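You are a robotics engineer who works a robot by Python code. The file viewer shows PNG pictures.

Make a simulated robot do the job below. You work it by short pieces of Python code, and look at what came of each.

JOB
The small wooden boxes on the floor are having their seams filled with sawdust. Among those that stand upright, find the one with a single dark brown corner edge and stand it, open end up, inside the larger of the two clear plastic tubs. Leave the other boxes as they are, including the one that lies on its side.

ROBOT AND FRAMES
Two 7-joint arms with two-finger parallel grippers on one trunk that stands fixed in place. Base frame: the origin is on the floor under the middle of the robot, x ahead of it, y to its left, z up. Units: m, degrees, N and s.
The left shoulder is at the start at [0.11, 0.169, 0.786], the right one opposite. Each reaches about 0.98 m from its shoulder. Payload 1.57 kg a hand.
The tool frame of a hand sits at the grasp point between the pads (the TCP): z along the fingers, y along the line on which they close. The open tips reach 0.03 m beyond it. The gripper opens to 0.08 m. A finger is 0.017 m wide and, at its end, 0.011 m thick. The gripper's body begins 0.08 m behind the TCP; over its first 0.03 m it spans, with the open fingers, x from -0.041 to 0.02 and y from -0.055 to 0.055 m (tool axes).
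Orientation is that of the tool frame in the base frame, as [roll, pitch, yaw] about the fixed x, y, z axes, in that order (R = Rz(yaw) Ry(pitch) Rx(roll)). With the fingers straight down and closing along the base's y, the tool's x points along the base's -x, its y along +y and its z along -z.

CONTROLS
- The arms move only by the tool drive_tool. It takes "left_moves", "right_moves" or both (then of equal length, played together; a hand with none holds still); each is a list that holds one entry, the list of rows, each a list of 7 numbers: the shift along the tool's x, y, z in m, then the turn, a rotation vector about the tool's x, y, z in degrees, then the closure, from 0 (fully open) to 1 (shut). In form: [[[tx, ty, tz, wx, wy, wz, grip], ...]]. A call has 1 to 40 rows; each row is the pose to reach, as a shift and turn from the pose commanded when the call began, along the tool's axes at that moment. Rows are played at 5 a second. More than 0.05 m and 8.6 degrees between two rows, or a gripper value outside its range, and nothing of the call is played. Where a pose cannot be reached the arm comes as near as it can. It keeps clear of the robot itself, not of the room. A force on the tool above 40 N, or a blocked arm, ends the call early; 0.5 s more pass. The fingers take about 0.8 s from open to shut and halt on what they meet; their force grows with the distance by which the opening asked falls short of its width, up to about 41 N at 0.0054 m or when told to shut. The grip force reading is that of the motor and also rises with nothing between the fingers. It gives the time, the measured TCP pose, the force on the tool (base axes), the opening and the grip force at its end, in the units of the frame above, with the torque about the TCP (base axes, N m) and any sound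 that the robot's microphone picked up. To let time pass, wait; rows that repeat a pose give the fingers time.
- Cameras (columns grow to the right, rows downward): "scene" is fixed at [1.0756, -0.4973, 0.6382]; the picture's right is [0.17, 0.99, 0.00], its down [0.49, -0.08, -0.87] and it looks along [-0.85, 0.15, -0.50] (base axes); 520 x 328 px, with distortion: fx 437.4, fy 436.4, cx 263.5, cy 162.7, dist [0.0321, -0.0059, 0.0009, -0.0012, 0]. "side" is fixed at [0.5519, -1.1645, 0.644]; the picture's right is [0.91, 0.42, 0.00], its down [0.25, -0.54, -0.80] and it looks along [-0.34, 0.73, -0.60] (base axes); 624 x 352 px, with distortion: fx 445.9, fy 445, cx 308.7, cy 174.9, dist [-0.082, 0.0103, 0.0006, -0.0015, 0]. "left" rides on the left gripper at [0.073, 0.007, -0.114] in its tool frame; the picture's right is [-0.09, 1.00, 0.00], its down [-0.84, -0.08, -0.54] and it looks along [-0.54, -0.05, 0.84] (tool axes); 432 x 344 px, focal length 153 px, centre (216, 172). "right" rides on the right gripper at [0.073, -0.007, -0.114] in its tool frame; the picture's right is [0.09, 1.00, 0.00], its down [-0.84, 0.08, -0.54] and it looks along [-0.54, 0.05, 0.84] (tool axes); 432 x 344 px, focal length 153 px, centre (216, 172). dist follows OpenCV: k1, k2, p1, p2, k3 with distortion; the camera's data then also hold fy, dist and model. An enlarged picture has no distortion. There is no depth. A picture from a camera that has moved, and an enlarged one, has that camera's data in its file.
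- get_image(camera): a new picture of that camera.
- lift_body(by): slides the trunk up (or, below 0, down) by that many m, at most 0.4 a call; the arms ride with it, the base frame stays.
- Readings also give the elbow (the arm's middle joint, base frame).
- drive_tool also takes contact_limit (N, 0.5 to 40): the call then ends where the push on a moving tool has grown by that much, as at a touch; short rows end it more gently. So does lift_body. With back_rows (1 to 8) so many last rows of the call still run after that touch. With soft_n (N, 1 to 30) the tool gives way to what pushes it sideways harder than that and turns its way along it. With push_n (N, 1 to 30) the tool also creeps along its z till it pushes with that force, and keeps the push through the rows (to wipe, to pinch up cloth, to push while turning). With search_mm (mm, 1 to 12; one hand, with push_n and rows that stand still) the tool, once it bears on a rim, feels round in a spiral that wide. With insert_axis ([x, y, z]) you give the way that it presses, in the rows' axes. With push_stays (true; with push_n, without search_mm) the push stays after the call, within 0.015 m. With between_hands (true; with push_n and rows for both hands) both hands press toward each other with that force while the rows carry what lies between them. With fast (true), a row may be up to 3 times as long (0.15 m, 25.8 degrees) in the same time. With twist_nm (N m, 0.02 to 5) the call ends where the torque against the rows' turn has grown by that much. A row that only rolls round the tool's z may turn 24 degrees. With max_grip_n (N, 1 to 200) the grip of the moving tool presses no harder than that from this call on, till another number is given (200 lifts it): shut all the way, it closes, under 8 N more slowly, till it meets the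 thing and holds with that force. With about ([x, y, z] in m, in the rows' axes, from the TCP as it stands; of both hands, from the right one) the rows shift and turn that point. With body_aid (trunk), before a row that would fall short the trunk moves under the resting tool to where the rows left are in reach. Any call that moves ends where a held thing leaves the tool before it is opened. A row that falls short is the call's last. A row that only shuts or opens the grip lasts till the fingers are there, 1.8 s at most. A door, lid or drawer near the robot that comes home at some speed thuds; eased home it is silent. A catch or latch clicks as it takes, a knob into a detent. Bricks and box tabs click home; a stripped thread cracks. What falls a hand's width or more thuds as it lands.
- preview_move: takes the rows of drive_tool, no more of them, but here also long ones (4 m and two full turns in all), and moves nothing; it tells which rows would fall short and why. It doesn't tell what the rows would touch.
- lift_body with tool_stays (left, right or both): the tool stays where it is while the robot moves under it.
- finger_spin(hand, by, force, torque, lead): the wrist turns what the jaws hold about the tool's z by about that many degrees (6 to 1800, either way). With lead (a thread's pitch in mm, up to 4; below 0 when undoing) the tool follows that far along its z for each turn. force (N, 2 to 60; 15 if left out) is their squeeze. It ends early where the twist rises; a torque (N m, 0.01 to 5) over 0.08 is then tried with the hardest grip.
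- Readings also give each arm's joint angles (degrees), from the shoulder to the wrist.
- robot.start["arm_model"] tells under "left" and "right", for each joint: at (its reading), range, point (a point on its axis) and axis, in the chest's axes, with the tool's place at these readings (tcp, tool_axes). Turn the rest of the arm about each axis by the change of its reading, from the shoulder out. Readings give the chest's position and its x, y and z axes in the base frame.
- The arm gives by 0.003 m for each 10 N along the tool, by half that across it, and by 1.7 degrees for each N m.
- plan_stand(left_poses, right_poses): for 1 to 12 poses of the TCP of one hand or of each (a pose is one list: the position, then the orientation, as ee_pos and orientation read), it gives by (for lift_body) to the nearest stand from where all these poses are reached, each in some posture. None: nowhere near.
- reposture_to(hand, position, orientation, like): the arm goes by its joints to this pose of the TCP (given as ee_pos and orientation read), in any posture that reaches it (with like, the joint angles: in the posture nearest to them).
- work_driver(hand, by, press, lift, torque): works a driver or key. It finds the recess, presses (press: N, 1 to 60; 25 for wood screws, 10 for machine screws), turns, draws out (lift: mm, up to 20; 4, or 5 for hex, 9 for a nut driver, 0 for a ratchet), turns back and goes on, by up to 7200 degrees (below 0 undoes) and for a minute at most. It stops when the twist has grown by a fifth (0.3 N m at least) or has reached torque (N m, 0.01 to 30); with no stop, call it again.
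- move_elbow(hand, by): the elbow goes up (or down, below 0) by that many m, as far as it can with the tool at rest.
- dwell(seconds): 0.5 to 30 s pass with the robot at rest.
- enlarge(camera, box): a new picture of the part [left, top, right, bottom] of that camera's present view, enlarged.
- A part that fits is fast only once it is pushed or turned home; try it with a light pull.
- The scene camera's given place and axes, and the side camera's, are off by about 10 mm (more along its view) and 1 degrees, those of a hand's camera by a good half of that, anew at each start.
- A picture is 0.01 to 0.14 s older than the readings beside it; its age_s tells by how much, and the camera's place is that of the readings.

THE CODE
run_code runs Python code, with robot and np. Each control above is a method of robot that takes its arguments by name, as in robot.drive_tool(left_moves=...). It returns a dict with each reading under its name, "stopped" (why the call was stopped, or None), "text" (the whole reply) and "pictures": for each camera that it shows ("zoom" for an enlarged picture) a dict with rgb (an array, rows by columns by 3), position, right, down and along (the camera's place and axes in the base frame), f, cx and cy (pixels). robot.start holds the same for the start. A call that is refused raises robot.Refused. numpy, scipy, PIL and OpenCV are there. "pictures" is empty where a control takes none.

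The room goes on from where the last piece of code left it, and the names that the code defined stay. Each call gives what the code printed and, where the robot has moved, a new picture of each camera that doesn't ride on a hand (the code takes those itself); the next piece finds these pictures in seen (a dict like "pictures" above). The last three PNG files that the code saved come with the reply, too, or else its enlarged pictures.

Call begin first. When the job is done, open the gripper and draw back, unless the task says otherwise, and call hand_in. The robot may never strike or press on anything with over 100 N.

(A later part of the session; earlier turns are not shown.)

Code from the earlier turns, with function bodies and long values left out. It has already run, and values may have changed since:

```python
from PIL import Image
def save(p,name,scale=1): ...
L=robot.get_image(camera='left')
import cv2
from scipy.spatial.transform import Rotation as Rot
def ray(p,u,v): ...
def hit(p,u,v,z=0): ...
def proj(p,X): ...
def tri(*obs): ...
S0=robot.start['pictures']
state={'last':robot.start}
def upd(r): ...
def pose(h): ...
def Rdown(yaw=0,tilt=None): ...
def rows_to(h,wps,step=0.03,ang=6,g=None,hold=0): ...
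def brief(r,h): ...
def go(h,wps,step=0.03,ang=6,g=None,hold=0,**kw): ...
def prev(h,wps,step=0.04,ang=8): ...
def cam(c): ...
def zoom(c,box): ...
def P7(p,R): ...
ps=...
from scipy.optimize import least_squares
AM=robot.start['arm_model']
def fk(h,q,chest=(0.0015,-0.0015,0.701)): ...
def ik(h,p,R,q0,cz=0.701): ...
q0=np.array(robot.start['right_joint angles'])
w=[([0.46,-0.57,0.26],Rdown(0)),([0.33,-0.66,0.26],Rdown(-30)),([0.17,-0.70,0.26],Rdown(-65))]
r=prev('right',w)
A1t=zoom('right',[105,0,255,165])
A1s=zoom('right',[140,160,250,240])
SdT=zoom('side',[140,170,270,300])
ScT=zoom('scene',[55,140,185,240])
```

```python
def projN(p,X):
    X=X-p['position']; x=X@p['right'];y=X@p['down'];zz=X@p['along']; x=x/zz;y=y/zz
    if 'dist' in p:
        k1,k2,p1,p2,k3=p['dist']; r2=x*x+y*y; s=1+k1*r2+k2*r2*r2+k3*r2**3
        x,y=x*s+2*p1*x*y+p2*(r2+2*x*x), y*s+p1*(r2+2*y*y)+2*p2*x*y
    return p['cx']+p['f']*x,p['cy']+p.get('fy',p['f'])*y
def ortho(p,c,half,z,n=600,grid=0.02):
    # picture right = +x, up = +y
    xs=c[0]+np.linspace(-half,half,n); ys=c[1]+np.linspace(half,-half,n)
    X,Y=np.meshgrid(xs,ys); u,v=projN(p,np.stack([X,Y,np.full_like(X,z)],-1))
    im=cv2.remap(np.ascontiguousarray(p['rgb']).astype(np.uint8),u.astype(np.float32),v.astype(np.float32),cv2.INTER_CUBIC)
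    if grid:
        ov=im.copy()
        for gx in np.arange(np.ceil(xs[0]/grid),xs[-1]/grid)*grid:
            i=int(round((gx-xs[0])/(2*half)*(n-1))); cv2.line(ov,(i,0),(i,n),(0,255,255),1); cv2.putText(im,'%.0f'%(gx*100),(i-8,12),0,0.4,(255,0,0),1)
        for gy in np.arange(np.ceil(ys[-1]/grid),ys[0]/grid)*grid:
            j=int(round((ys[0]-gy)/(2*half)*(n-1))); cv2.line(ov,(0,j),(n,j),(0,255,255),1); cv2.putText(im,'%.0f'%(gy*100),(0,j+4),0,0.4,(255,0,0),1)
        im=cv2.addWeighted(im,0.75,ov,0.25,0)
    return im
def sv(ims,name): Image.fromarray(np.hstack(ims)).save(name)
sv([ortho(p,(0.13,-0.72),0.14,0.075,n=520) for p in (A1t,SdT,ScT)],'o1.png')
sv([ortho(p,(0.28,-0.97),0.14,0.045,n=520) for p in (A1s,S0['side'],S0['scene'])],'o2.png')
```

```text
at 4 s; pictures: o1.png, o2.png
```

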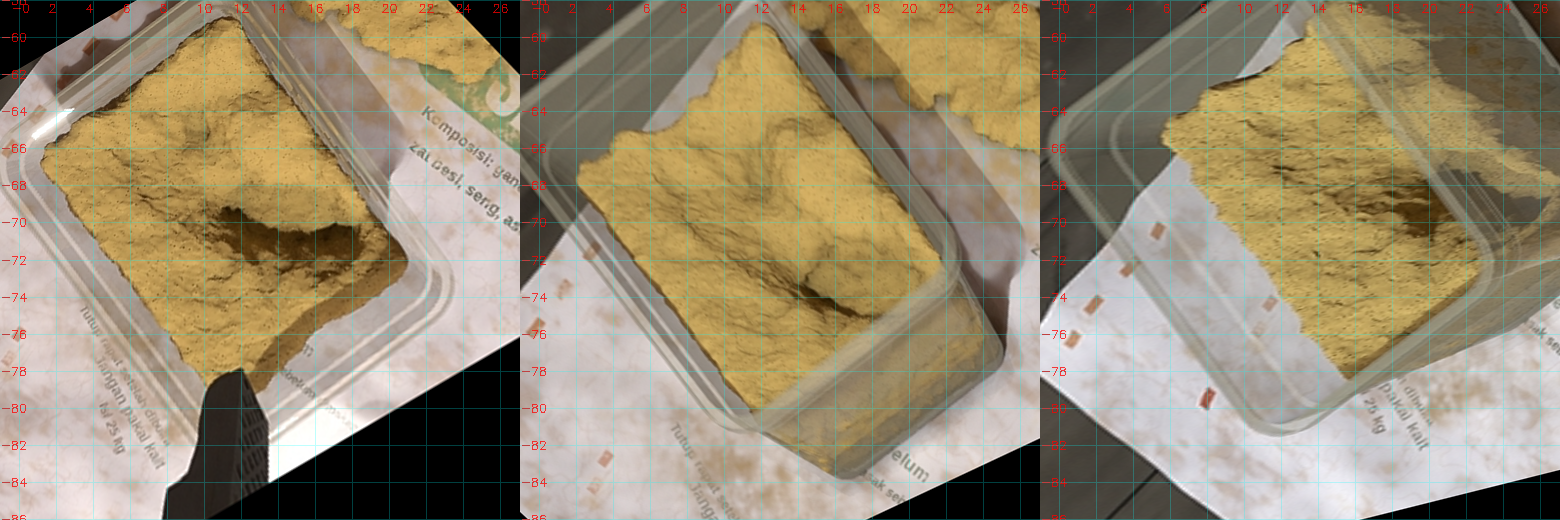

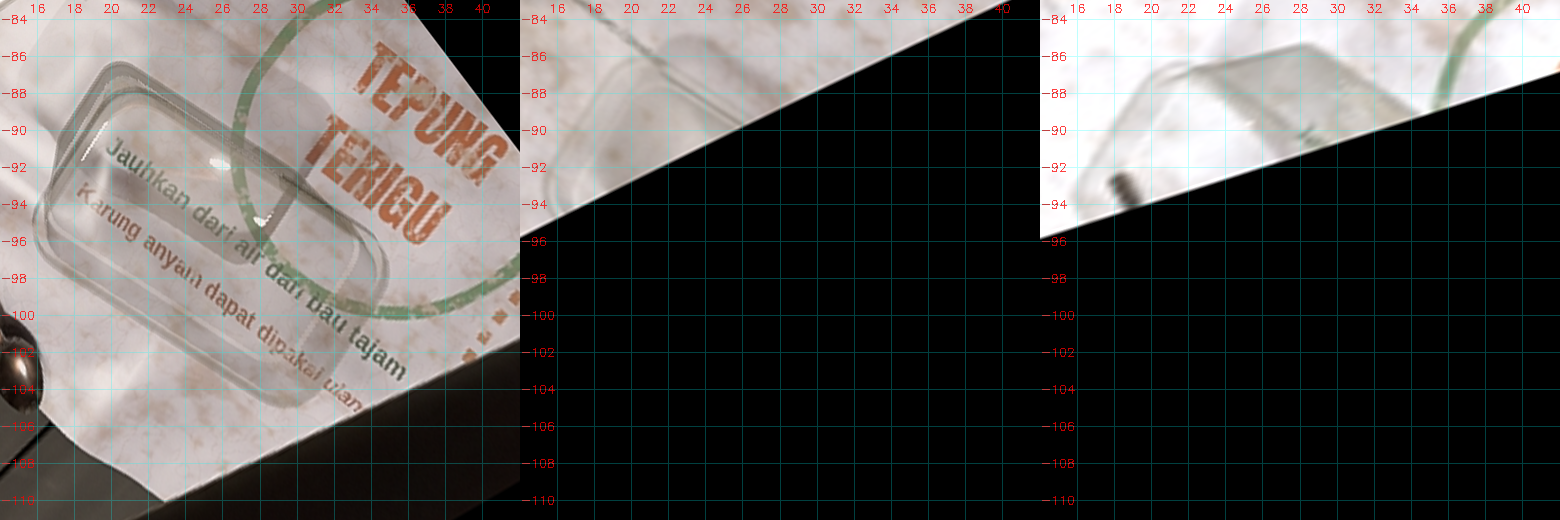

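```python
def mosaic(c,box,k=4):
    # high-res composite of a hand camera from tiles
    base=cam(c); H,W=base['rgb'].shape[:2]
    l,t,r,b=box; tw,th=W/k,H/k
    nx=int(np.ceil((r-l)/(tw*0.96))); ny=int(np.ceil((b-t)/(th*0.96)))
    ow,oh=int((r-l)*k),int((b-t)*k)
    out=dict(base); out.pop('dist',None); out.pop('fy',None)
    out['f']=base['f']*k; out['cx']=(base['cx']-l)*k; out['cy']=(base['cy']-t)*k
    img=np.zeros((oh,ow,3),np.uint8)
    U,V=np.meshgrid(np.arange(ow),np.arange(oh)); x=(U-out['cx'])/out['f']; y=(V-out['cy'])/out['f']
    for cx_ in (np.linspace(l+tw/2-1,r-tw/2+1,nx) if nx>1 else [(l+r)/2]):
        for cy_ in (np.linspace(t+th/2-1,b-th/2+1,ny) if ny>1 else [(t+b)/2]):
            cx_=min(max(cx_,tw/2),W-tw/2); cy2=min(max(cy_,th/2),H-th/2)
            z=zoom(c,[int(round(v)) for v in (cx_-tw/2,cy2-th/2,cx_+tw/2,cy2+th/2)])
            u=(z['cx']+z['f']*x).astype(np.float32); v=(z['cy']+z['f']*y).astype(np.float32)
            m=(u>=0)&(v>=0)&(u<=z['rgb'].shape[1]-1)&(v<=z['rgb'].shape[0]-1)
            w=cv2.remap(np.ascontiguousarray(z['rgb']).astype(np.uint8),u,v,cv2.INTER_LINEAR,borderMode=cv2.BORDER_REPLICATE)
            img[m]=w[m]
    out['rgb']=img; return out
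def boxfor(p,pts,m=4):
    uv=np.array([proj(p,X) for X in pts]); H,W=p['rgb'].shape[:2]
    return [int(max(0,uv[:,0].min()-m)),int(max(0,uv[:,1].min()-m)),int(min(W,uv[:,0].max()+m)),int(min(H,uv[:,1].max()+m))]
tubpts=[(-0.02,-0.66,0.08),(0.115,-0.56,0.08),(0.245,-0.73,0.08),(0.115,-0.825,0.08)]
TV=[]
def tubview():
    p=cam('right'); m=mosaic('right',boxfor(p,tubpts),4); TV.append(m); print(m['rgb'].shape,m['position'])
tubview()
for xy in [(0.21,-0.72),(0.185,-0.745),(0.15,-0.76)]:
    w=[([*xy,0.26],Rdown(-65))]
    r=prev('right',w)
    if 'every row' in r['text']:
        go('right',w,hold=1); tubview()
for i,m in enumerate(TV[-3:]): save(m,f't{i}.png',1.3)
```

```text
(628, 524, 3) [ 0.1342 -0.6363  0.3787]
2 every row is in reach
stopped: None | t 5.5 pos [0.2094, -0.7185, 0.2585] ori [-179.9, 0.0, 115.0] F [-0.2, 0.8, 0.6] T [0.0, -0.01, 0.0] gap 0.0798 gf 0.1 q [40.1, 23.7, 26.4, 3.5, 15.1, -30.7, -25.7] elb [0.212, -0.525, 0.5502] chest [0.0012, -0.0018, 0.701]
(580, 604, 3) [ 0.1734 -0.6562  0.3751]
1 every row is in reach
stopped: None | t 6.5 pos [0.1849, -0.745, 0.2594] ori [-179.9, 0.0, 115.0] F [0.7, 0.5, 0.6] T [0.02, -0.01, 0.02] gap 0.0798 gf 0.0 q [55.0, 25.4, 18.5, 2.6, 8.3, -29.8, -26.3] elb [0.1879, -0.552, 0.5575] chest [0.0011, -0.0019, 0.701]
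(560, 584, 3) [ 0.15   -0.6827  0.3758]
1 every row is in reach
stopped: None | t 8.1 pos [0.1502, -0.7612, 0.2594] ori [-179.9, 0.0, 115.0] F [0.3, -0.2, -0.4] T [0.0, 0.01, -0.03] gap 0.0798 gf 0.1 q [67.4, 26.6, 12.6, 1.3, 4.4, -28.6, -27.6] elb [0.1576, -0.573, 0.5671] chest [0.001, -0.002, 0.701]
(568, 572, 3) [ 0.1145 -0.6989  0.3751]
at 8 s; pictures: scene, side, t0.png, t1.png, t2.png
```

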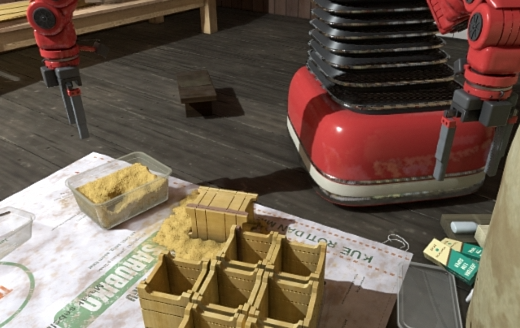

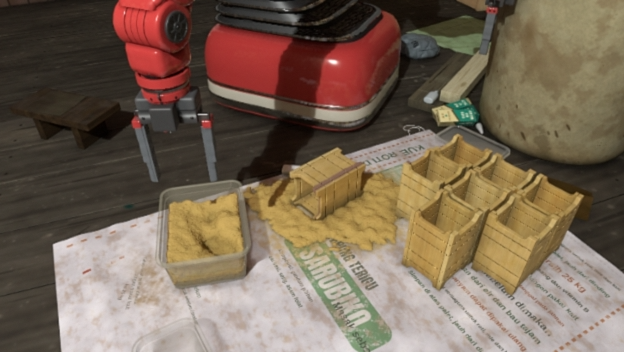

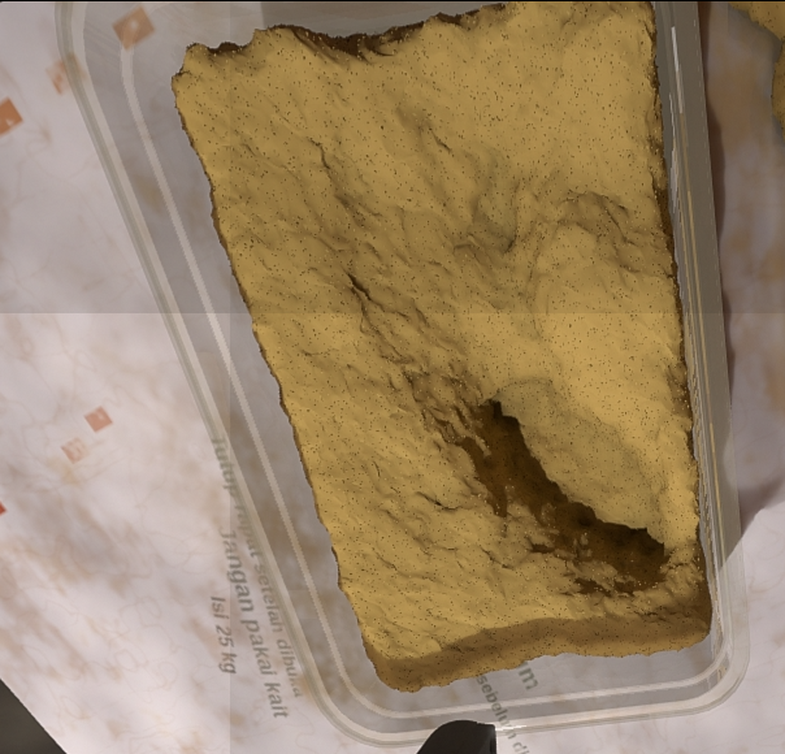

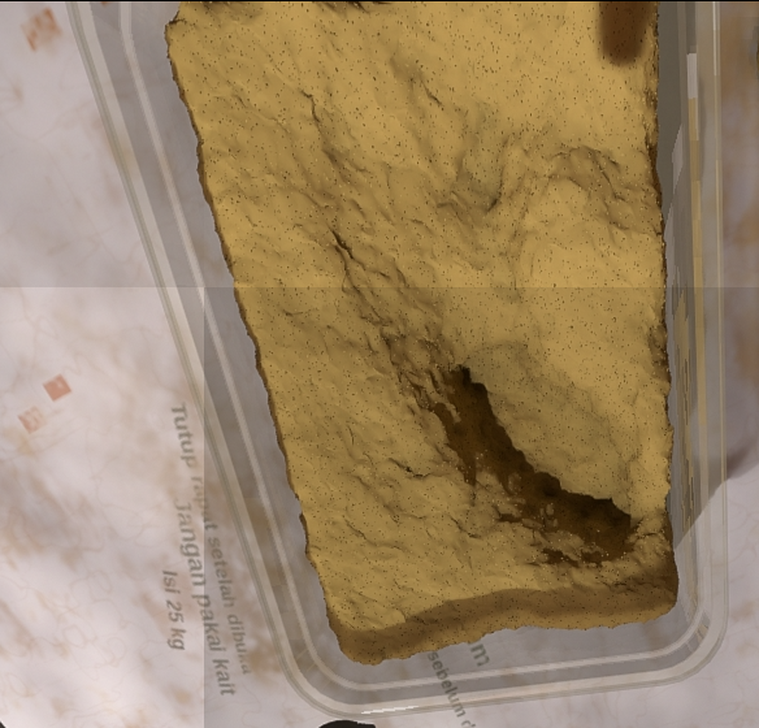

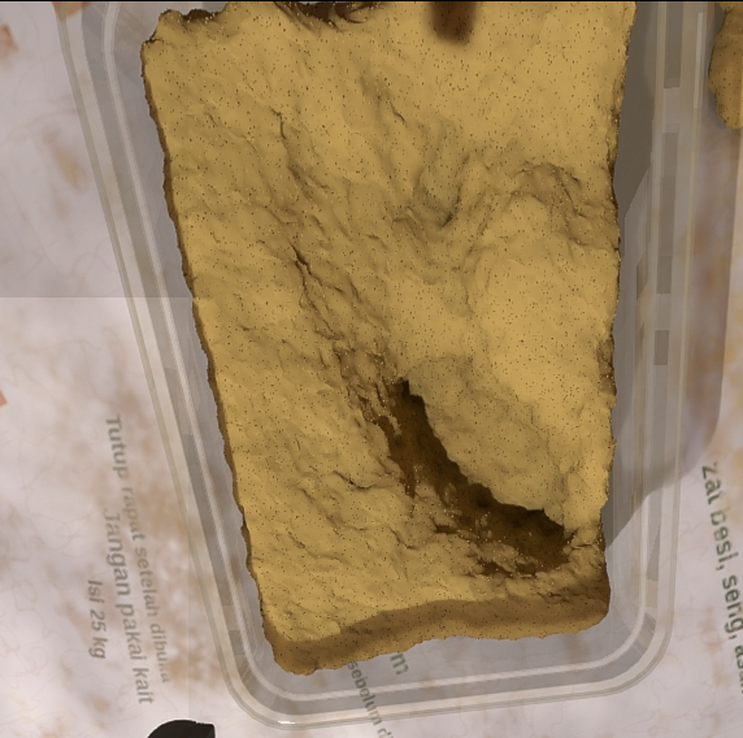

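```python
for xy in [(0.11,-0.735),(0.135,-0.69)]:
    w=[([*xy,0.26],Rdown(-65))]
    r=prev('right',w)
    if 'every row' in r['text']:
        go('right',w,hold=1); tubview()
from scipy import ndimage as ndi
def gray_at(p,X):
    u,v=projN(p,X); g=cv2.cvtColor(np.ascontiguousarray(p['rgb']).astype(np.uint8),cv2.COLOR_RGB2GRAY).astype(np.float32)
    ok=(u>1)&(v>2)&(u<g.shape[1]-2)&(v<g.shape[0]-2)
    return cv2.remap(np.log(g+10),u.astype(np.float32),v.astype(np.float32),cv2.INTER_LINEAR,borderMode=cv2.BORDER_REPLICATE),ok
def sweep(views,c,half,zs,n=260,win=4,hp=4):
    xs=c[0]+np.linspace(-half,half,n); ys=c[1]+np.linspace(half,-half,n); X,Y=np.meshgrid(xs,ys); sc=[]
    for z in zs:
        P=np.stack([X,Y,np.full_like(X,z)],-1); G=[];O=[]
        for p in views:
            g,ok=gray_at(p,P); g=cv2.GaussianBlur(g,(0,0),0.7); g=g-cv2.GaussianBlur(g,(0,0),hp); g=g/np.sqrt(cv2.GaussianBlur(g*g,(0,0),win)+1e-5); G.append(g*ok);O.append(ok.astype(np.float32))
        s=sum(G)**2-sum(g*g for g in G); k=sum(O); 
        sc.append(cv2.GaussianBlur((s/np.maximum(k*(k-1),2)).astype(np.float32),(0,0),win))
    sc=np.array(sc); return xs,ys,np.array(zs)[sc.argmax(0)],sc.max(0)
xs,ys,Hm,Q=sweep(TV,(0.115,-0.69),0.13,np.arange(-0.005,0.095,0.001),n=390,win=5,hp=5)
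import matplotlib; matplotlib.use('Agg'); import matplotlib.pyplot as plt
fig,ax=plt.subplots(1,2,figsize=(16,7.5)); ex=[xs[0],xs[-1],ys[-1],ys[0]]
im=ax[0].imshow(Hm*1000,extent=ex,cmap='turbo',vmin=0,vmax=85);plt.colorbar(im,ax=ax[0]); ax[0].grid(alpha=.3); ax[1].imshow(Q,extent=ex); plt.tight_layout(); plt.savefig('h.png',dpi=90)
```

```text
2 every row is in reach
stopped: None | t 9.1 pos [0.1102, -0.7359, 0.2619] ori [179.6, 0.0, 115.1] F [0.1, 0.3, 0.2] T [-0.02, -0.01, -0.01] gap 0.0798 gf 0.1 q [54.2, 25.1, 23.9, 2.4, 11.3, -30.0, -36.1] elb [0.1424, -0.5477, 0.5619] chest [0.001, -0.0019, 0.701]
(628, 508, 3) [ 0.0744 -0.6719  0.3773]
2 every row is in reach
stopped: None | t 11.0 pos [0.1362, -0.6902, 0.2584] ori [-179.8, 0.0, 115.1] F [-0.3, 0.4, 0.5] T [-0.02, 0.02, 0.0] gap 0.0798 gf 0.1 q [32.9, 25.8, 35.0, -1.7, 11.9, -26.3, -39.7] elb [0.1802, -0.5134, 0.5855] chest [0.0009, -0.0019, 0.7202]
(568, 480, 3) [ 0.0998 -0.6251  0.3753]
Traceback (most recent call last):
  File "code11", line 22, in <module>
    import matplotlib; matplotlib.use('Agg'); import matplotlib.pyplot as plt
    ^^^^^^^^^^^^^^^^^
ModuleNotFoundError: No module named 'matplotlib'
at 11 s; pictures: scene, side, 078_zoom.png, 079_zoom.png, 080_zoom.png
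```

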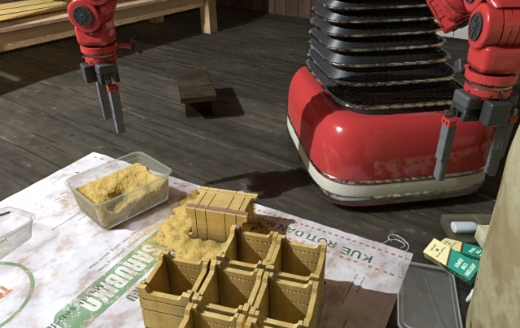

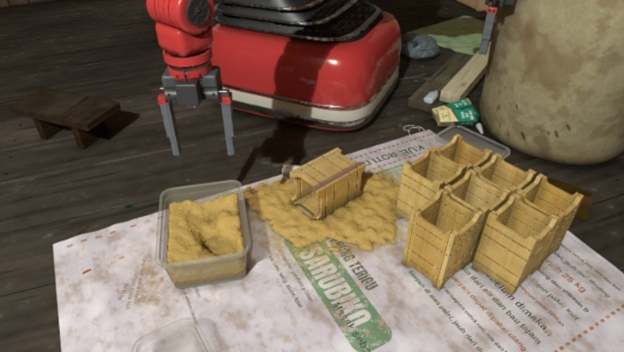

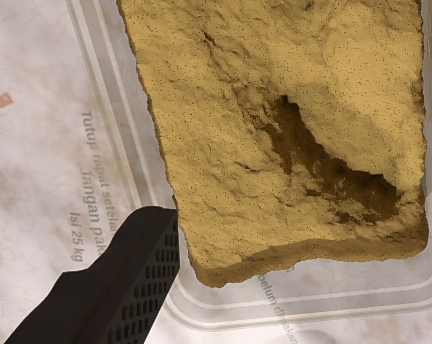

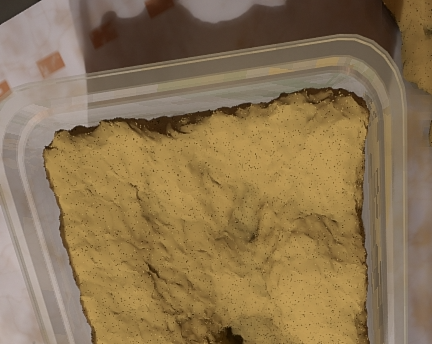

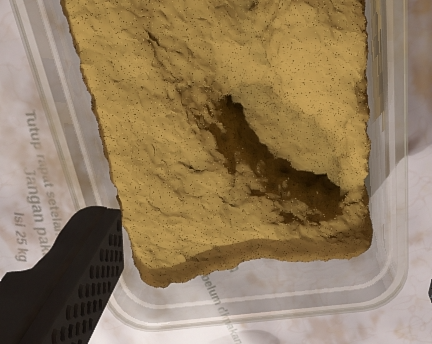

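```python
def showH(xs,ys,Hm,Q,vmin=0,vmax=0.085,k=2,step=0.015):
    im=cv2.applyColorMap(np.clip((Hm-vmin)/(vmax-vmin)*255,0,255).astype(np.uint8),cv2.COLORMAP_TURBO)[...,::-1]
    im=cv2.resize(im,None,fx=k,fy=k,interpolation=cv2.INTER_NEAREST).copy(); n=len(xs)
    for gx in np.arange(np.ceil(xs[0]/step),xs[-1]/step)*step:
        i=int((gx-xs[0])/(xs[-1]-xs[0])*(n-1)); cv2.putText(im,'%.1f'%(gx*100),(i*k-12,12),0,0.38,(255,255,255),1)
        for gy in np.arange(np.ceil(ys[-1]/step),ys[0]/step)*step:
            j=int((ys[0]-gy)/(ys[0]-ys[-1])*(n-1)); cv2.putText(im,'%.0f'%(Hm[j,i]*1000),(i*k-8,j*k+4),0,0.4,(0,0,0),1)
            cv2.putText(im,'%.1f'%(gy*100),(0,j*k+4),0,0.38,(255,255,255),1)
    q=cv2.resize(np.clip(Q*255,0,255).astype(np.uint8),None,fx=k,fy=k)
    return [im,np.dstack([q]*3)]
sv(showH(xs,ys,Hm,Q),'h.png')
```

```text
at 11 s; pictures: h.png
```

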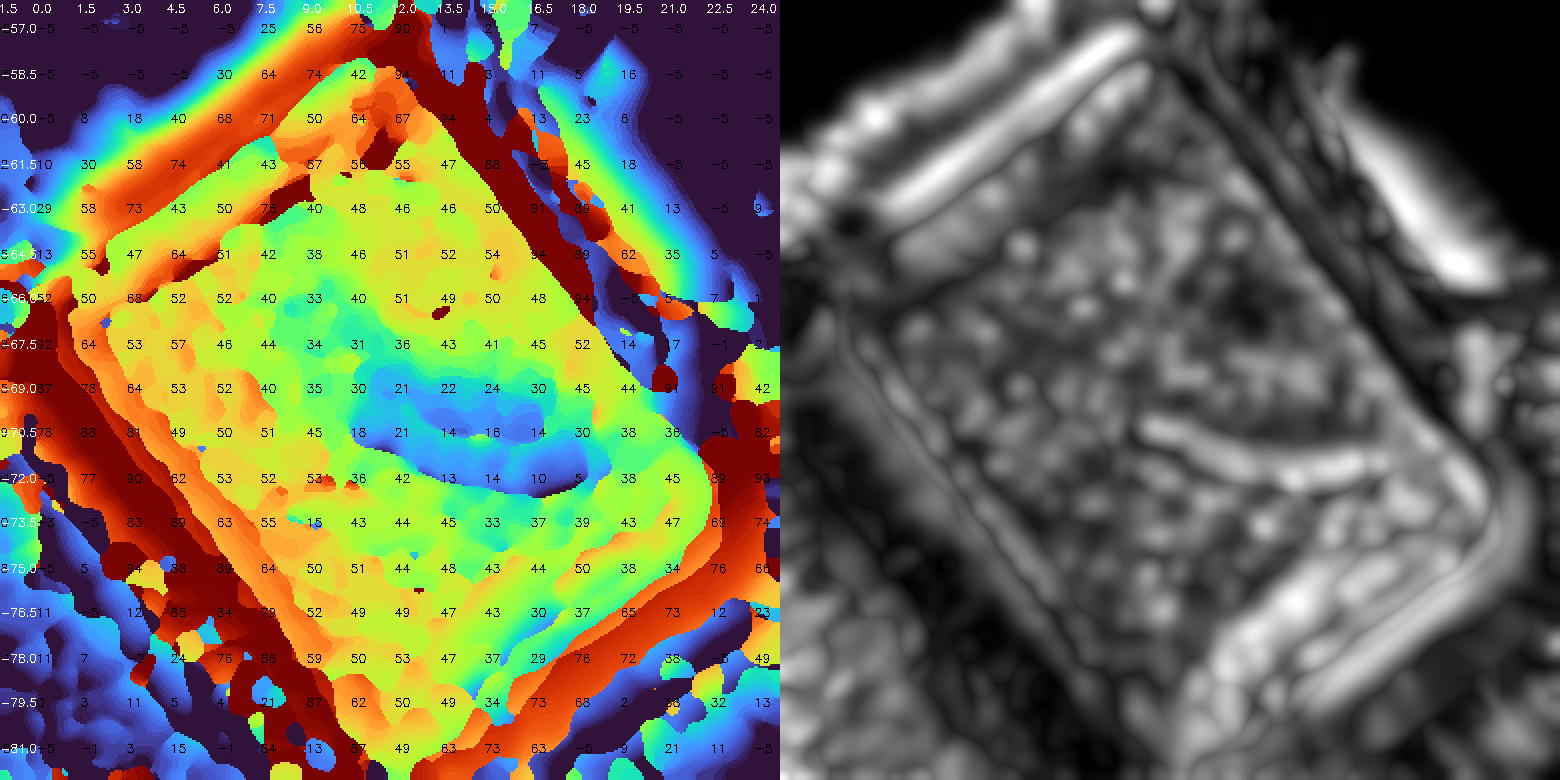

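```python
w=[([0.30,-0.62,0.25],Rdown(-25)),([0.37,-0.47,0.23],Rdown(10))]
r=prev('right',w)
if 'every row' in r['text']:
    go('right',w,hold=1)
    B1=cam('right'); save(B1,'r.png',2.5)
```

```text
10 every row is in reach
stopped: None | t 15.4 pos [0.3706, -0.469, 0.2355] ori [179.8, -0.1, -170.1] F [0.7, -1.0, 0.8] T [0.01, 0.01, -0.02] gap 0.0798 gf 0.0 q [31.7, 5.5, 30.6, 26.2, 66.0, -37.7, -27.7] elb [0.1838, -0.411, 0.4672] chest [0.0009, -0.0007, 0.72]
at 15 s; pictures: scene, side, r.png
```

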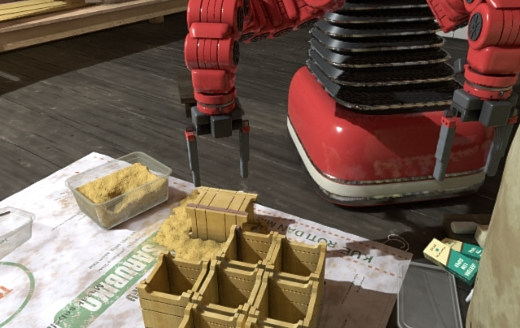

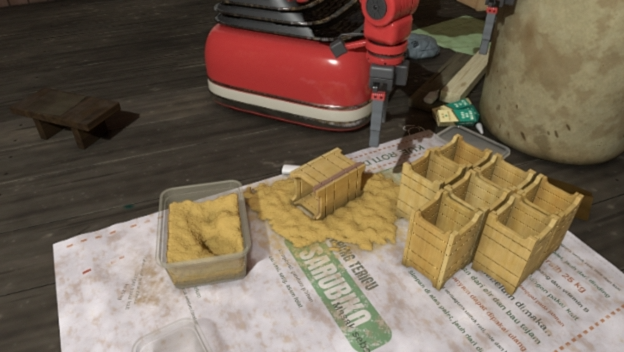

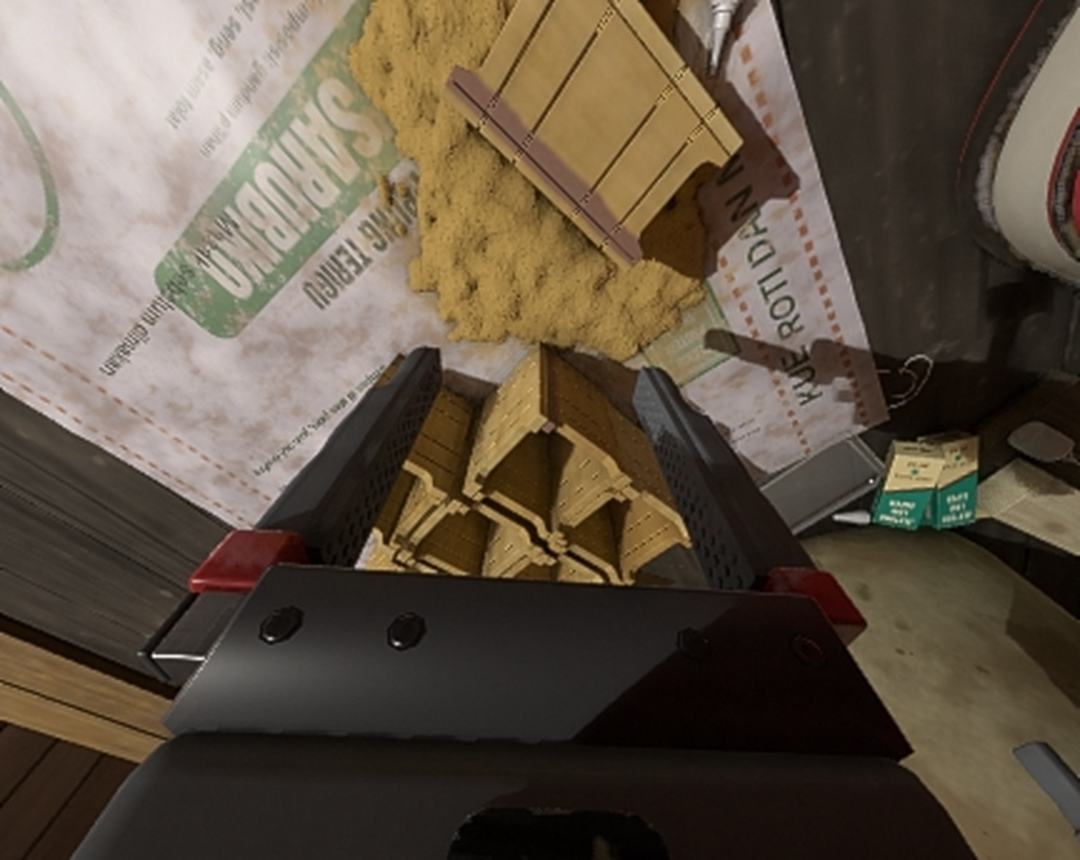

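```python
B1m=mosaic('right',[150,125,285,240],6); save(B1m,'z1.png',1.4)
w=[([0.43,-0.40,0.225],Rdown(-5))]
r=prev('right',w)
if 'every row' in r['text']:
    go('right',w,hold=1)
    B2=cam('right'); save(B2,'r.png',2.5)
    B2m=mosaic('right',[140,80,300,240],5); save(B2m,'z2.png',1.4)
```

```text
3 every row is in reach
stopped: None | t 16.7 pos [0.4265, -0.4005, 0.2241] ori [179.9, 0.2, 174.9] F [-0.2, 0.5, -0.6] T [0.0, -0.01, -0.03] gap 0.0798 gf 0.0 q [19.6, 4.9, 29.6, 26.4, 63.8, -37.2, 0.1] elb [0.2328, -0.3829, 0.4615] chest [0.0025, -0.0008, 0.7218]
at 17 s; pictures: scene, side, z1.png, r.png, z2.png
```

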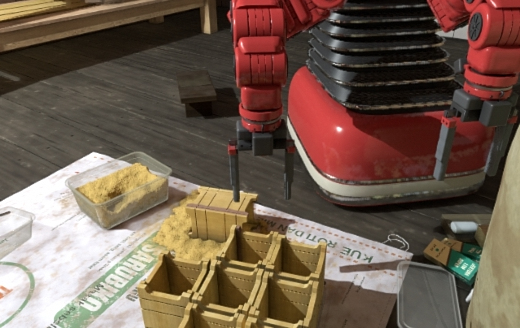

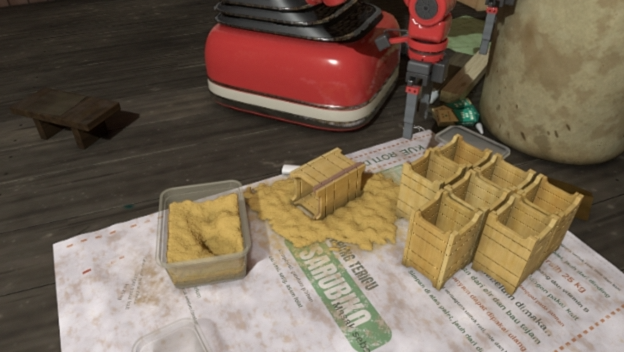

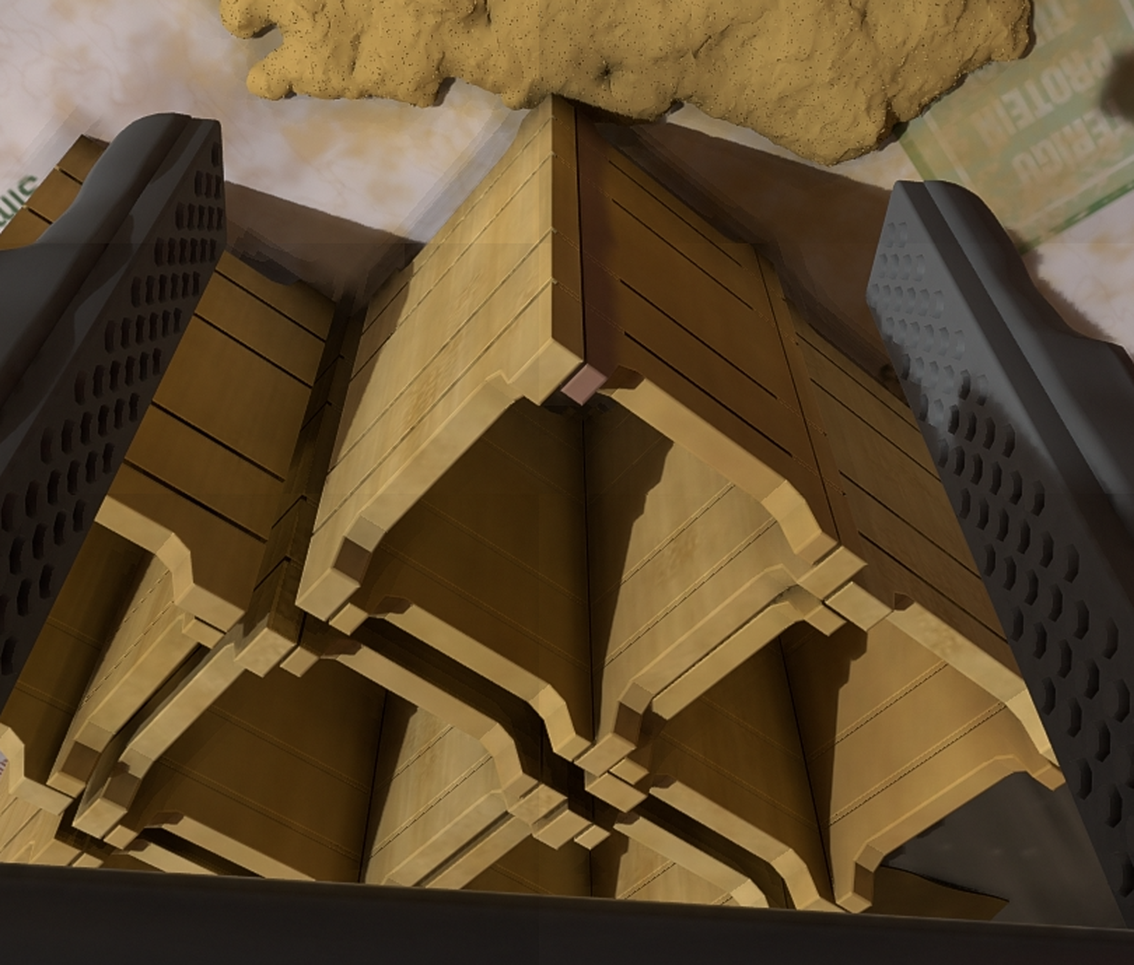

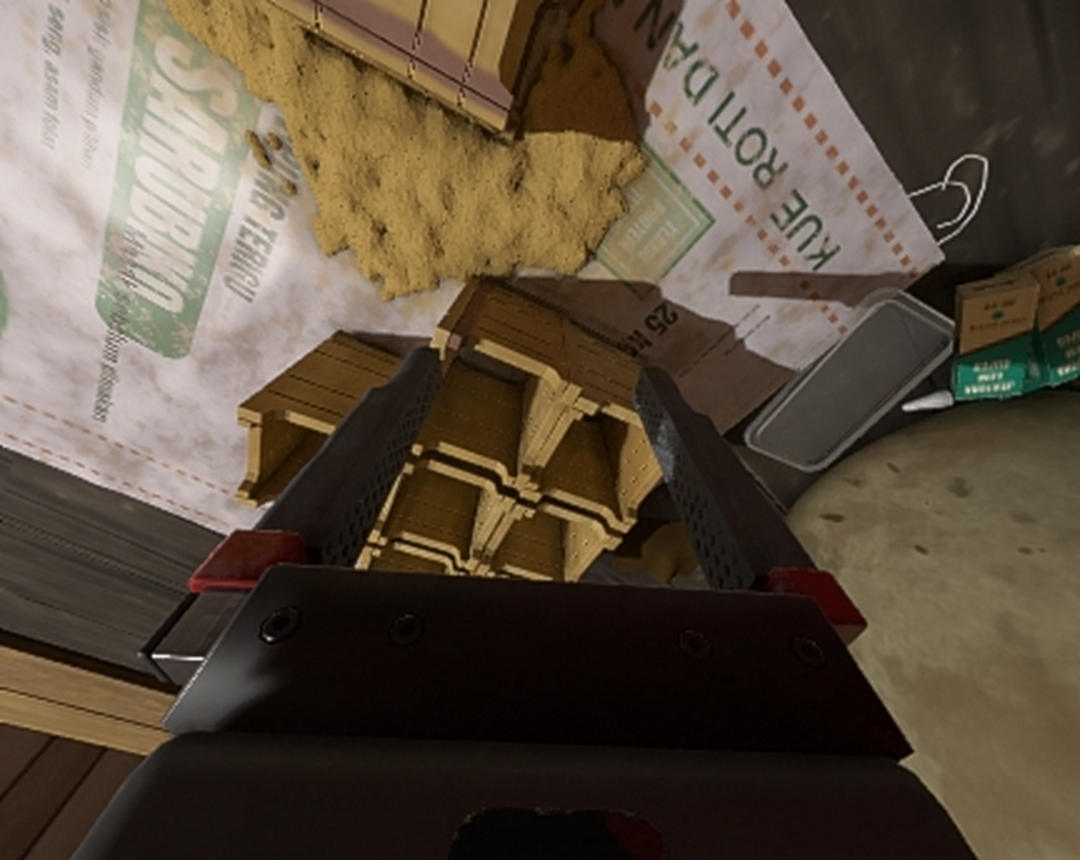

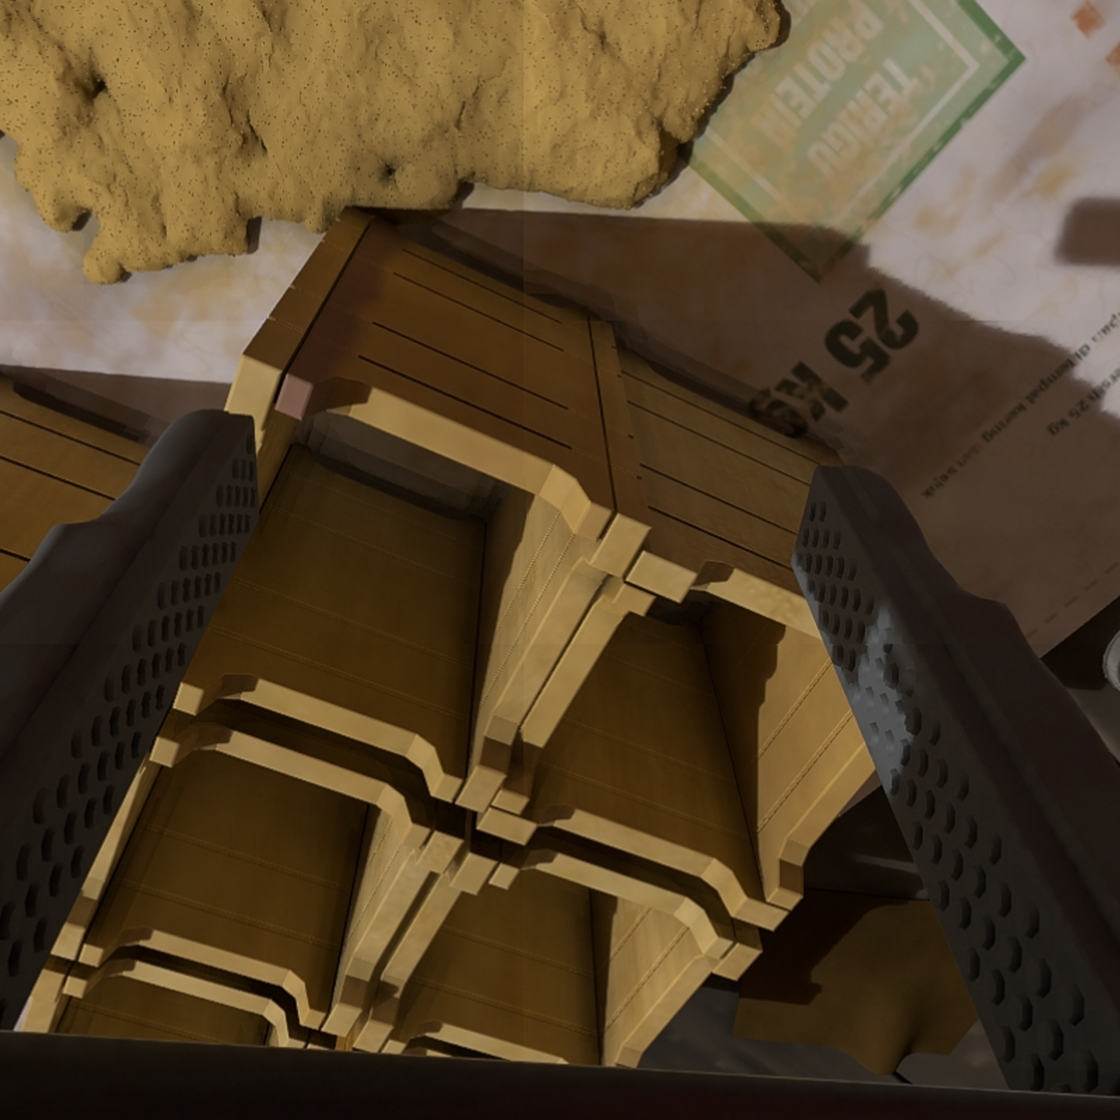

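```python
k=1.4
print(tri((B1m,553/k,340/k),(B2m,245/k,355/k)))
print(tri((B1m,866/k,563/k),(B2m,650/k,527/k)))
print(tri((B1m,553/k,95/k),(B2m,343/k,208/k)))
print(tri((B1m,585/k,384/k),(B2m,294/k,396/k)))
w=[([0.52,-0.44,0.225],Rdown(-20))]
r=prev('right',w)
if 'every row' in r['text']:
    go('right',w,hold=1)
    B3=cam('right'); save(B3,'r.png',2.5)
    B3m=mosaic('right',[110,0,340,235],4); save(B3m,'z2.png',1.2)
```

```text
(array([ 0.42265743, -0.45585167,  0.1325088 ]), [0.0004, 0.0004])
(array([ 0.46091794, -0.37343978,  0.13090226]), [0.0004, 0.0004])
(array([ 0.42148089, -0.4559757 , -0.00312769]), [0.0, 0.0])
(array([ 0.43079603, -0.44707709,  0.13278585]), [0.0003, 0.0003])
3 every row is in reach
stopped: None | t 18.3 pos [0.522, -0.4401, 0.2254] ori [179.9, 0.1, 160.0] F [0.4, -0.2, 0.2] T [-0.01, 0.01, 0.01] gap 0.0798 gf 0.1 q [0.0, 11.5, 27.5, 15.5, 44.8, -35.3, -3.6] elb [0.3413, -0.3593, 0.4743] chest [0.0028, -0.0008, 0.7218]
at 18 s; pictures: scene, side, r.png, z2.png
```

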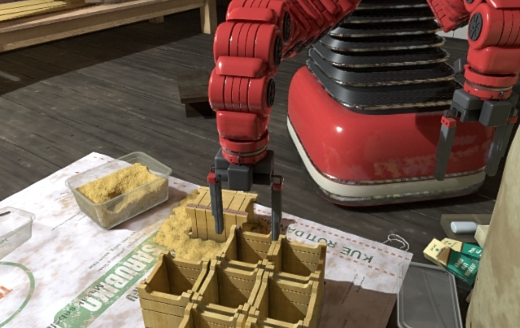

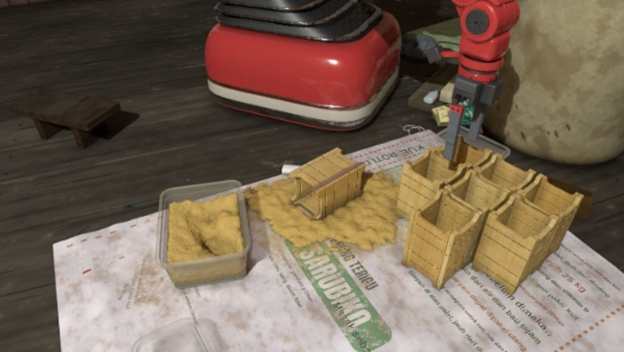

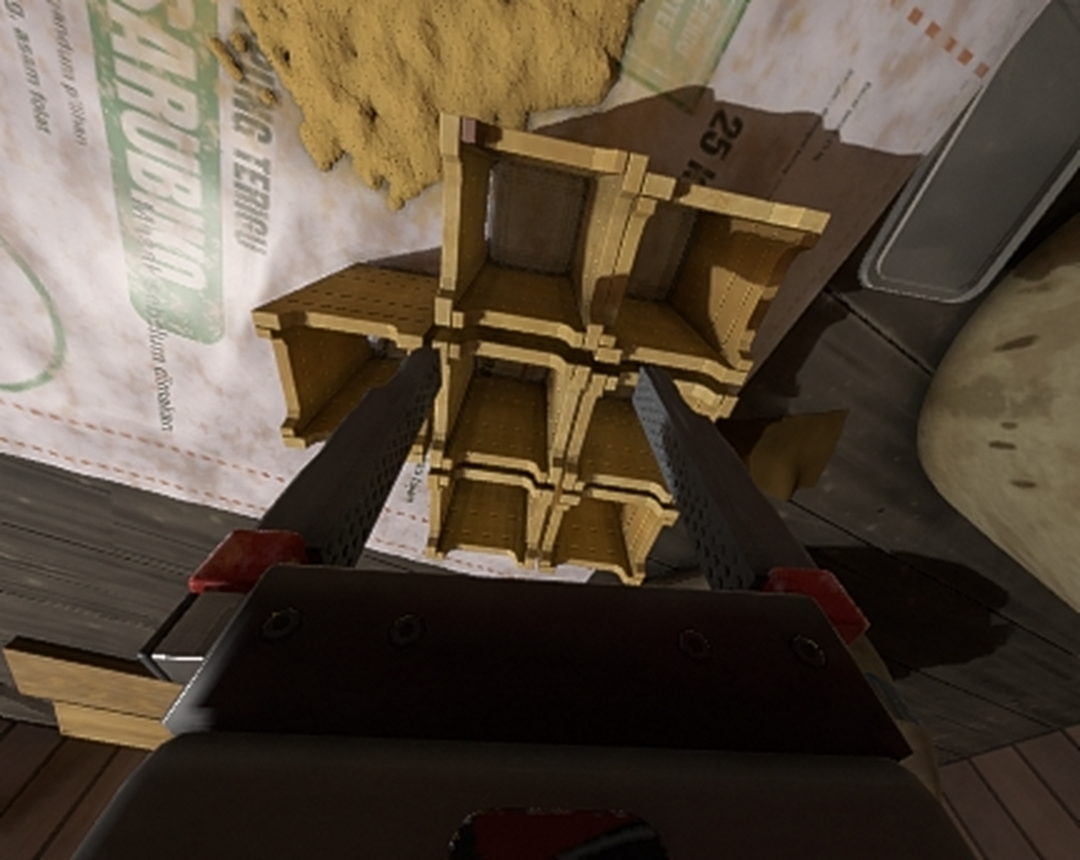

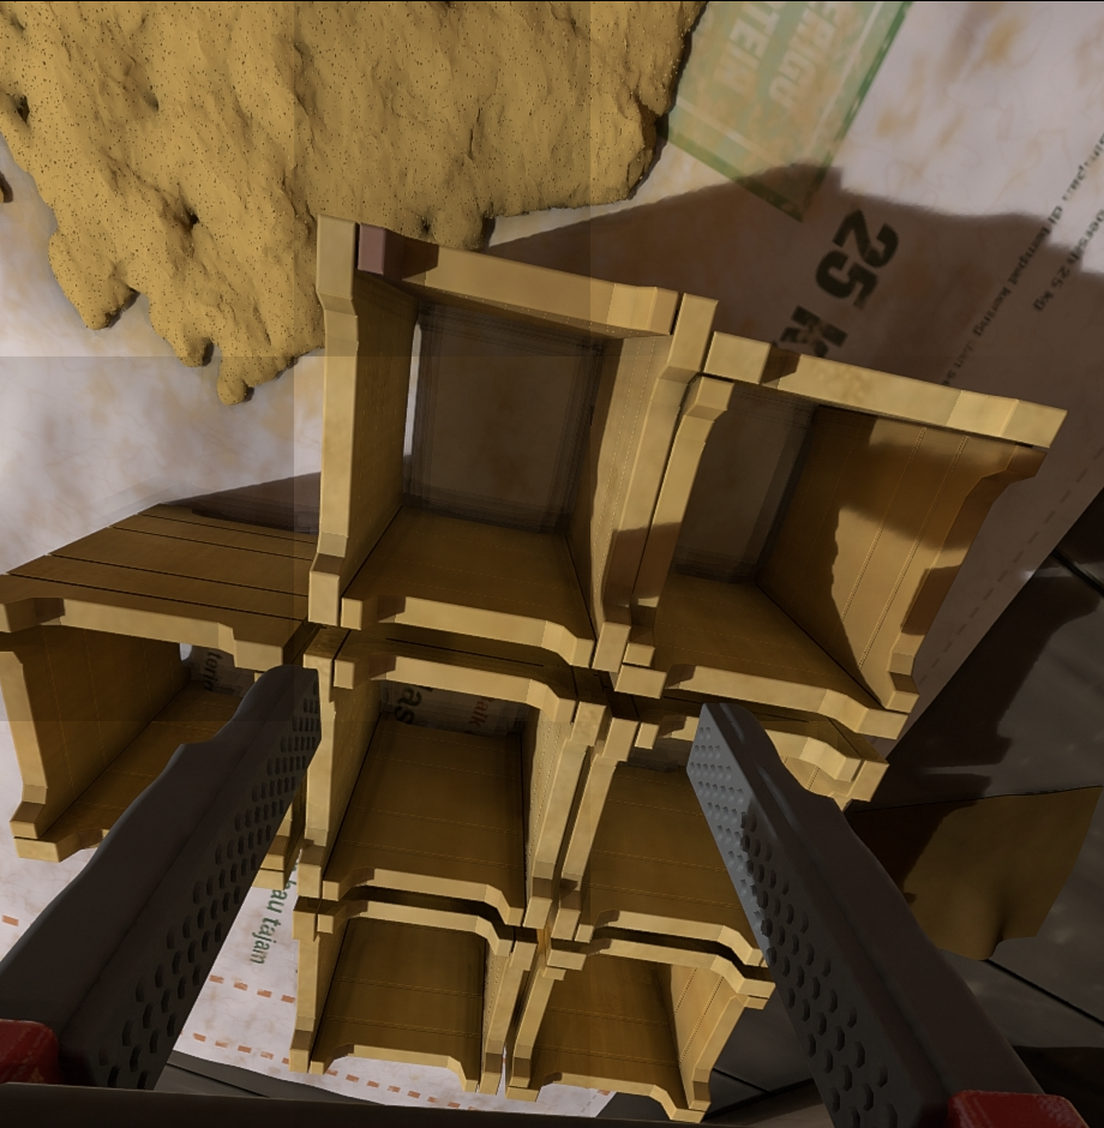

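```python
k=1.4;k3=1.2
c1=tri((B1m,553/k,340/k),(B2m,245/k,355/k),(B3m,318/k3,214/k3));print(c1)
c2=tri((B1m,866/k,563/k),(B2m,650/k,527/k),(B3m,717/k3,300/k3));print(c2)
c3=tri((B1m,297/k,603/k),(B3m,309/k3,620/k3));print(c3)
c4=tri((B2m,480/k,812/k),(B3m,613/k3,671/k3));print(c4)
for n,uv in dict(c1=(318,214),c2=(717,300),c3=(309,620),c4=(613,671)).items(): print(n,hit(B3m,uv[0]/k3,uv[1]/k3,0.132))
sv([ortho(p,(0.49,-0.42),0.09,0.132,n=520,grid=0.01) for p in (B1m,B2m,B3m)],'o1.png')
```

```text
(array([ 0.41957342, -0.45561245,  0.13839387]), [0.0013, 0.0017, 0.0011])
(array([ 0.45606482, -0.37551741,  0.13805008]), [0.0017, 0.0015, 0.001])
(array([ 0.49949586, -0.49328222,  0.1371234 ]), [0.0005, 0.0005])
(array([ 0.5344525 , -0.41255423,  0.14043478]), [0.001, 0.001])
c1 [ 0.41740634 -0.45692076  0.132     ]
c2 [ 0.45513651 -0.37379396  0.132     ]
c3 [ 0.50043253 -0.4945577   0.132     ]
c4 [ 0.53764479 -0.41314193  0.132     ]
at 18 s; pictures: o1.png
```

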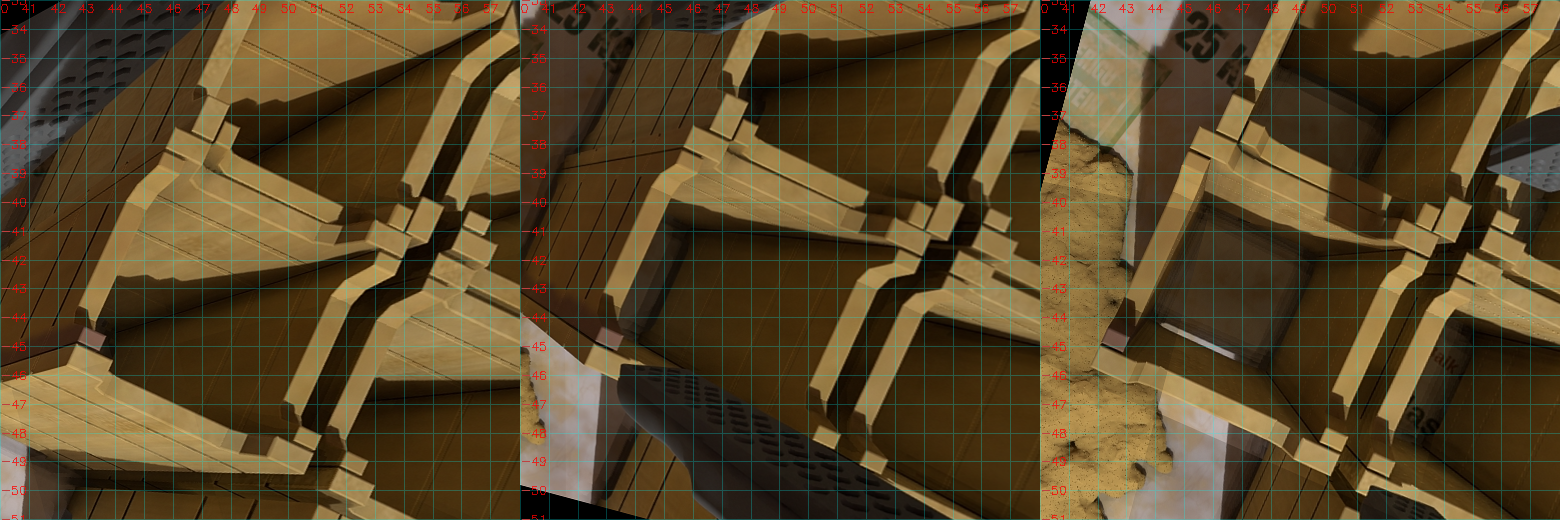

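```python
for uv in [(490,130),(520,155),(560,165),(600,163),(480,100)]: print('side',uv,hit(S0['side'],*uv,0.02).round(3))
for uv in [(468,310),(480,260),(500,200),(518,140)]:
    o,d=ray(S0['scene'],*uv); print('scene',uv,[(o+d*(x-o[0])/d[0]).round(3) for x in (0.7,0.6,0.5)])
l=state['last']; print(l['left_ee_pos'],l['left_joint angles'],l['trunk travel left (down, up)'])
Lc=cam('left'); save(Lc,'l.png',2)
for uv in [(200,245),(210,170),(240,128),(300,112),(360,128),(430,150)]:
    o,d=ray(L['pictures']['left'],*uv); print('left',uv,[(o+d*(z-o[2])/d[2]).round(3) for z in (0.05,0.15,0.25)])
u=np.array([np.cos(np.radians(-24.4)),np.sin(np.radians(-24.4)),0]); v=np.array([-u[1],u[0],0])
G=np.array([0.4605,-0.4745,0])+0.004*v
print(G)
prev('right',[(G+[0,0,0.20],Rdown(-24.4)),(G+[0,0,0.10],Rdown(-24.4))],step=0.02)
```

```text
side (490, 130) [ 0.562 -0.005  0.02 ]
side (520, 155) [ 0.648 -0.1    0.02 ]
side (560, 165) [ 0.745 -0.103  0.02 ]
side (600, 163) [ 0.843 -0.047  0.02 ]
side (480, 100) [0.511 0.17  0.02 ]
scene (468, 310) [array([ 0.7  , -0.144,  0.154]), array([ 0.6  , -0.05 ,  0.025]), array([ 0.5  ,  0.044, -0.104])]
scene (480, 260) [array([ 0.7  , -0.151,  0.247]), array([ 0.6  , -0.058,  0.143]), array([0.5  , 0.034, 0.038])]
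scene (500, 200) [array([ 0.7  , -0.15 ,  0.341]), array([ 0.6  , -0.057,  0.261]), array([0.5  , 0.035, 0.182])]
scene (518, 140) [array([ 0.7  , -0.152,  0.42 ]), array([ 0.6  , -0.06 ,  0.362]), array([0.5  , 0.032, 0.304])]
[0.5084, -0.0717, 0.2876] [-2.8, 10.3, -32.2, 20.6, -60.8, -39.2, 10.4] [-0.12, 0.77]
left (200, 245) [array([ 1.002, -0.178,  0.05 ]), array([ 0.842, -0.146,  0.15 ]), array([ 0.682, -0.113,  0.25 ])]
left (210, 170) [array([ 0.655, -0.099,  0.05 ]), array([ 0.593, -0.089,  0.15 ]), array([ 0.531, -0.078,  0.25 ])]
left (240, 128) [array([ 0.547, -0.016,  0.05 ]), array([ 0.516, -0.03 ,  0.15 ]), array([ 0.485, -0.043,  0.25 ])]
left (300, 112) [array([0.524, 0.115, 0.05 ]), array([0.499, 0.065, 0.15 ]), array([0.474, 0.014, 0.25 ])]
left (360, 128) [array([0.573, 0.262, 0.05 ]), array([0.534, 0.17 , 0.15 ]), array([0.496, 0.078, 0.25 ])]
left (430, 150) [array([0.648, 0.462, 0.05 ]), array([0.588, 0.313, 0.15 ]), array([0.528, 0.165, 0.25 ])]
[ 0.46215242 -0.47085727  0.        ]
9 every row is in reach
at 18 s; pictures: scene, side, l.png
```

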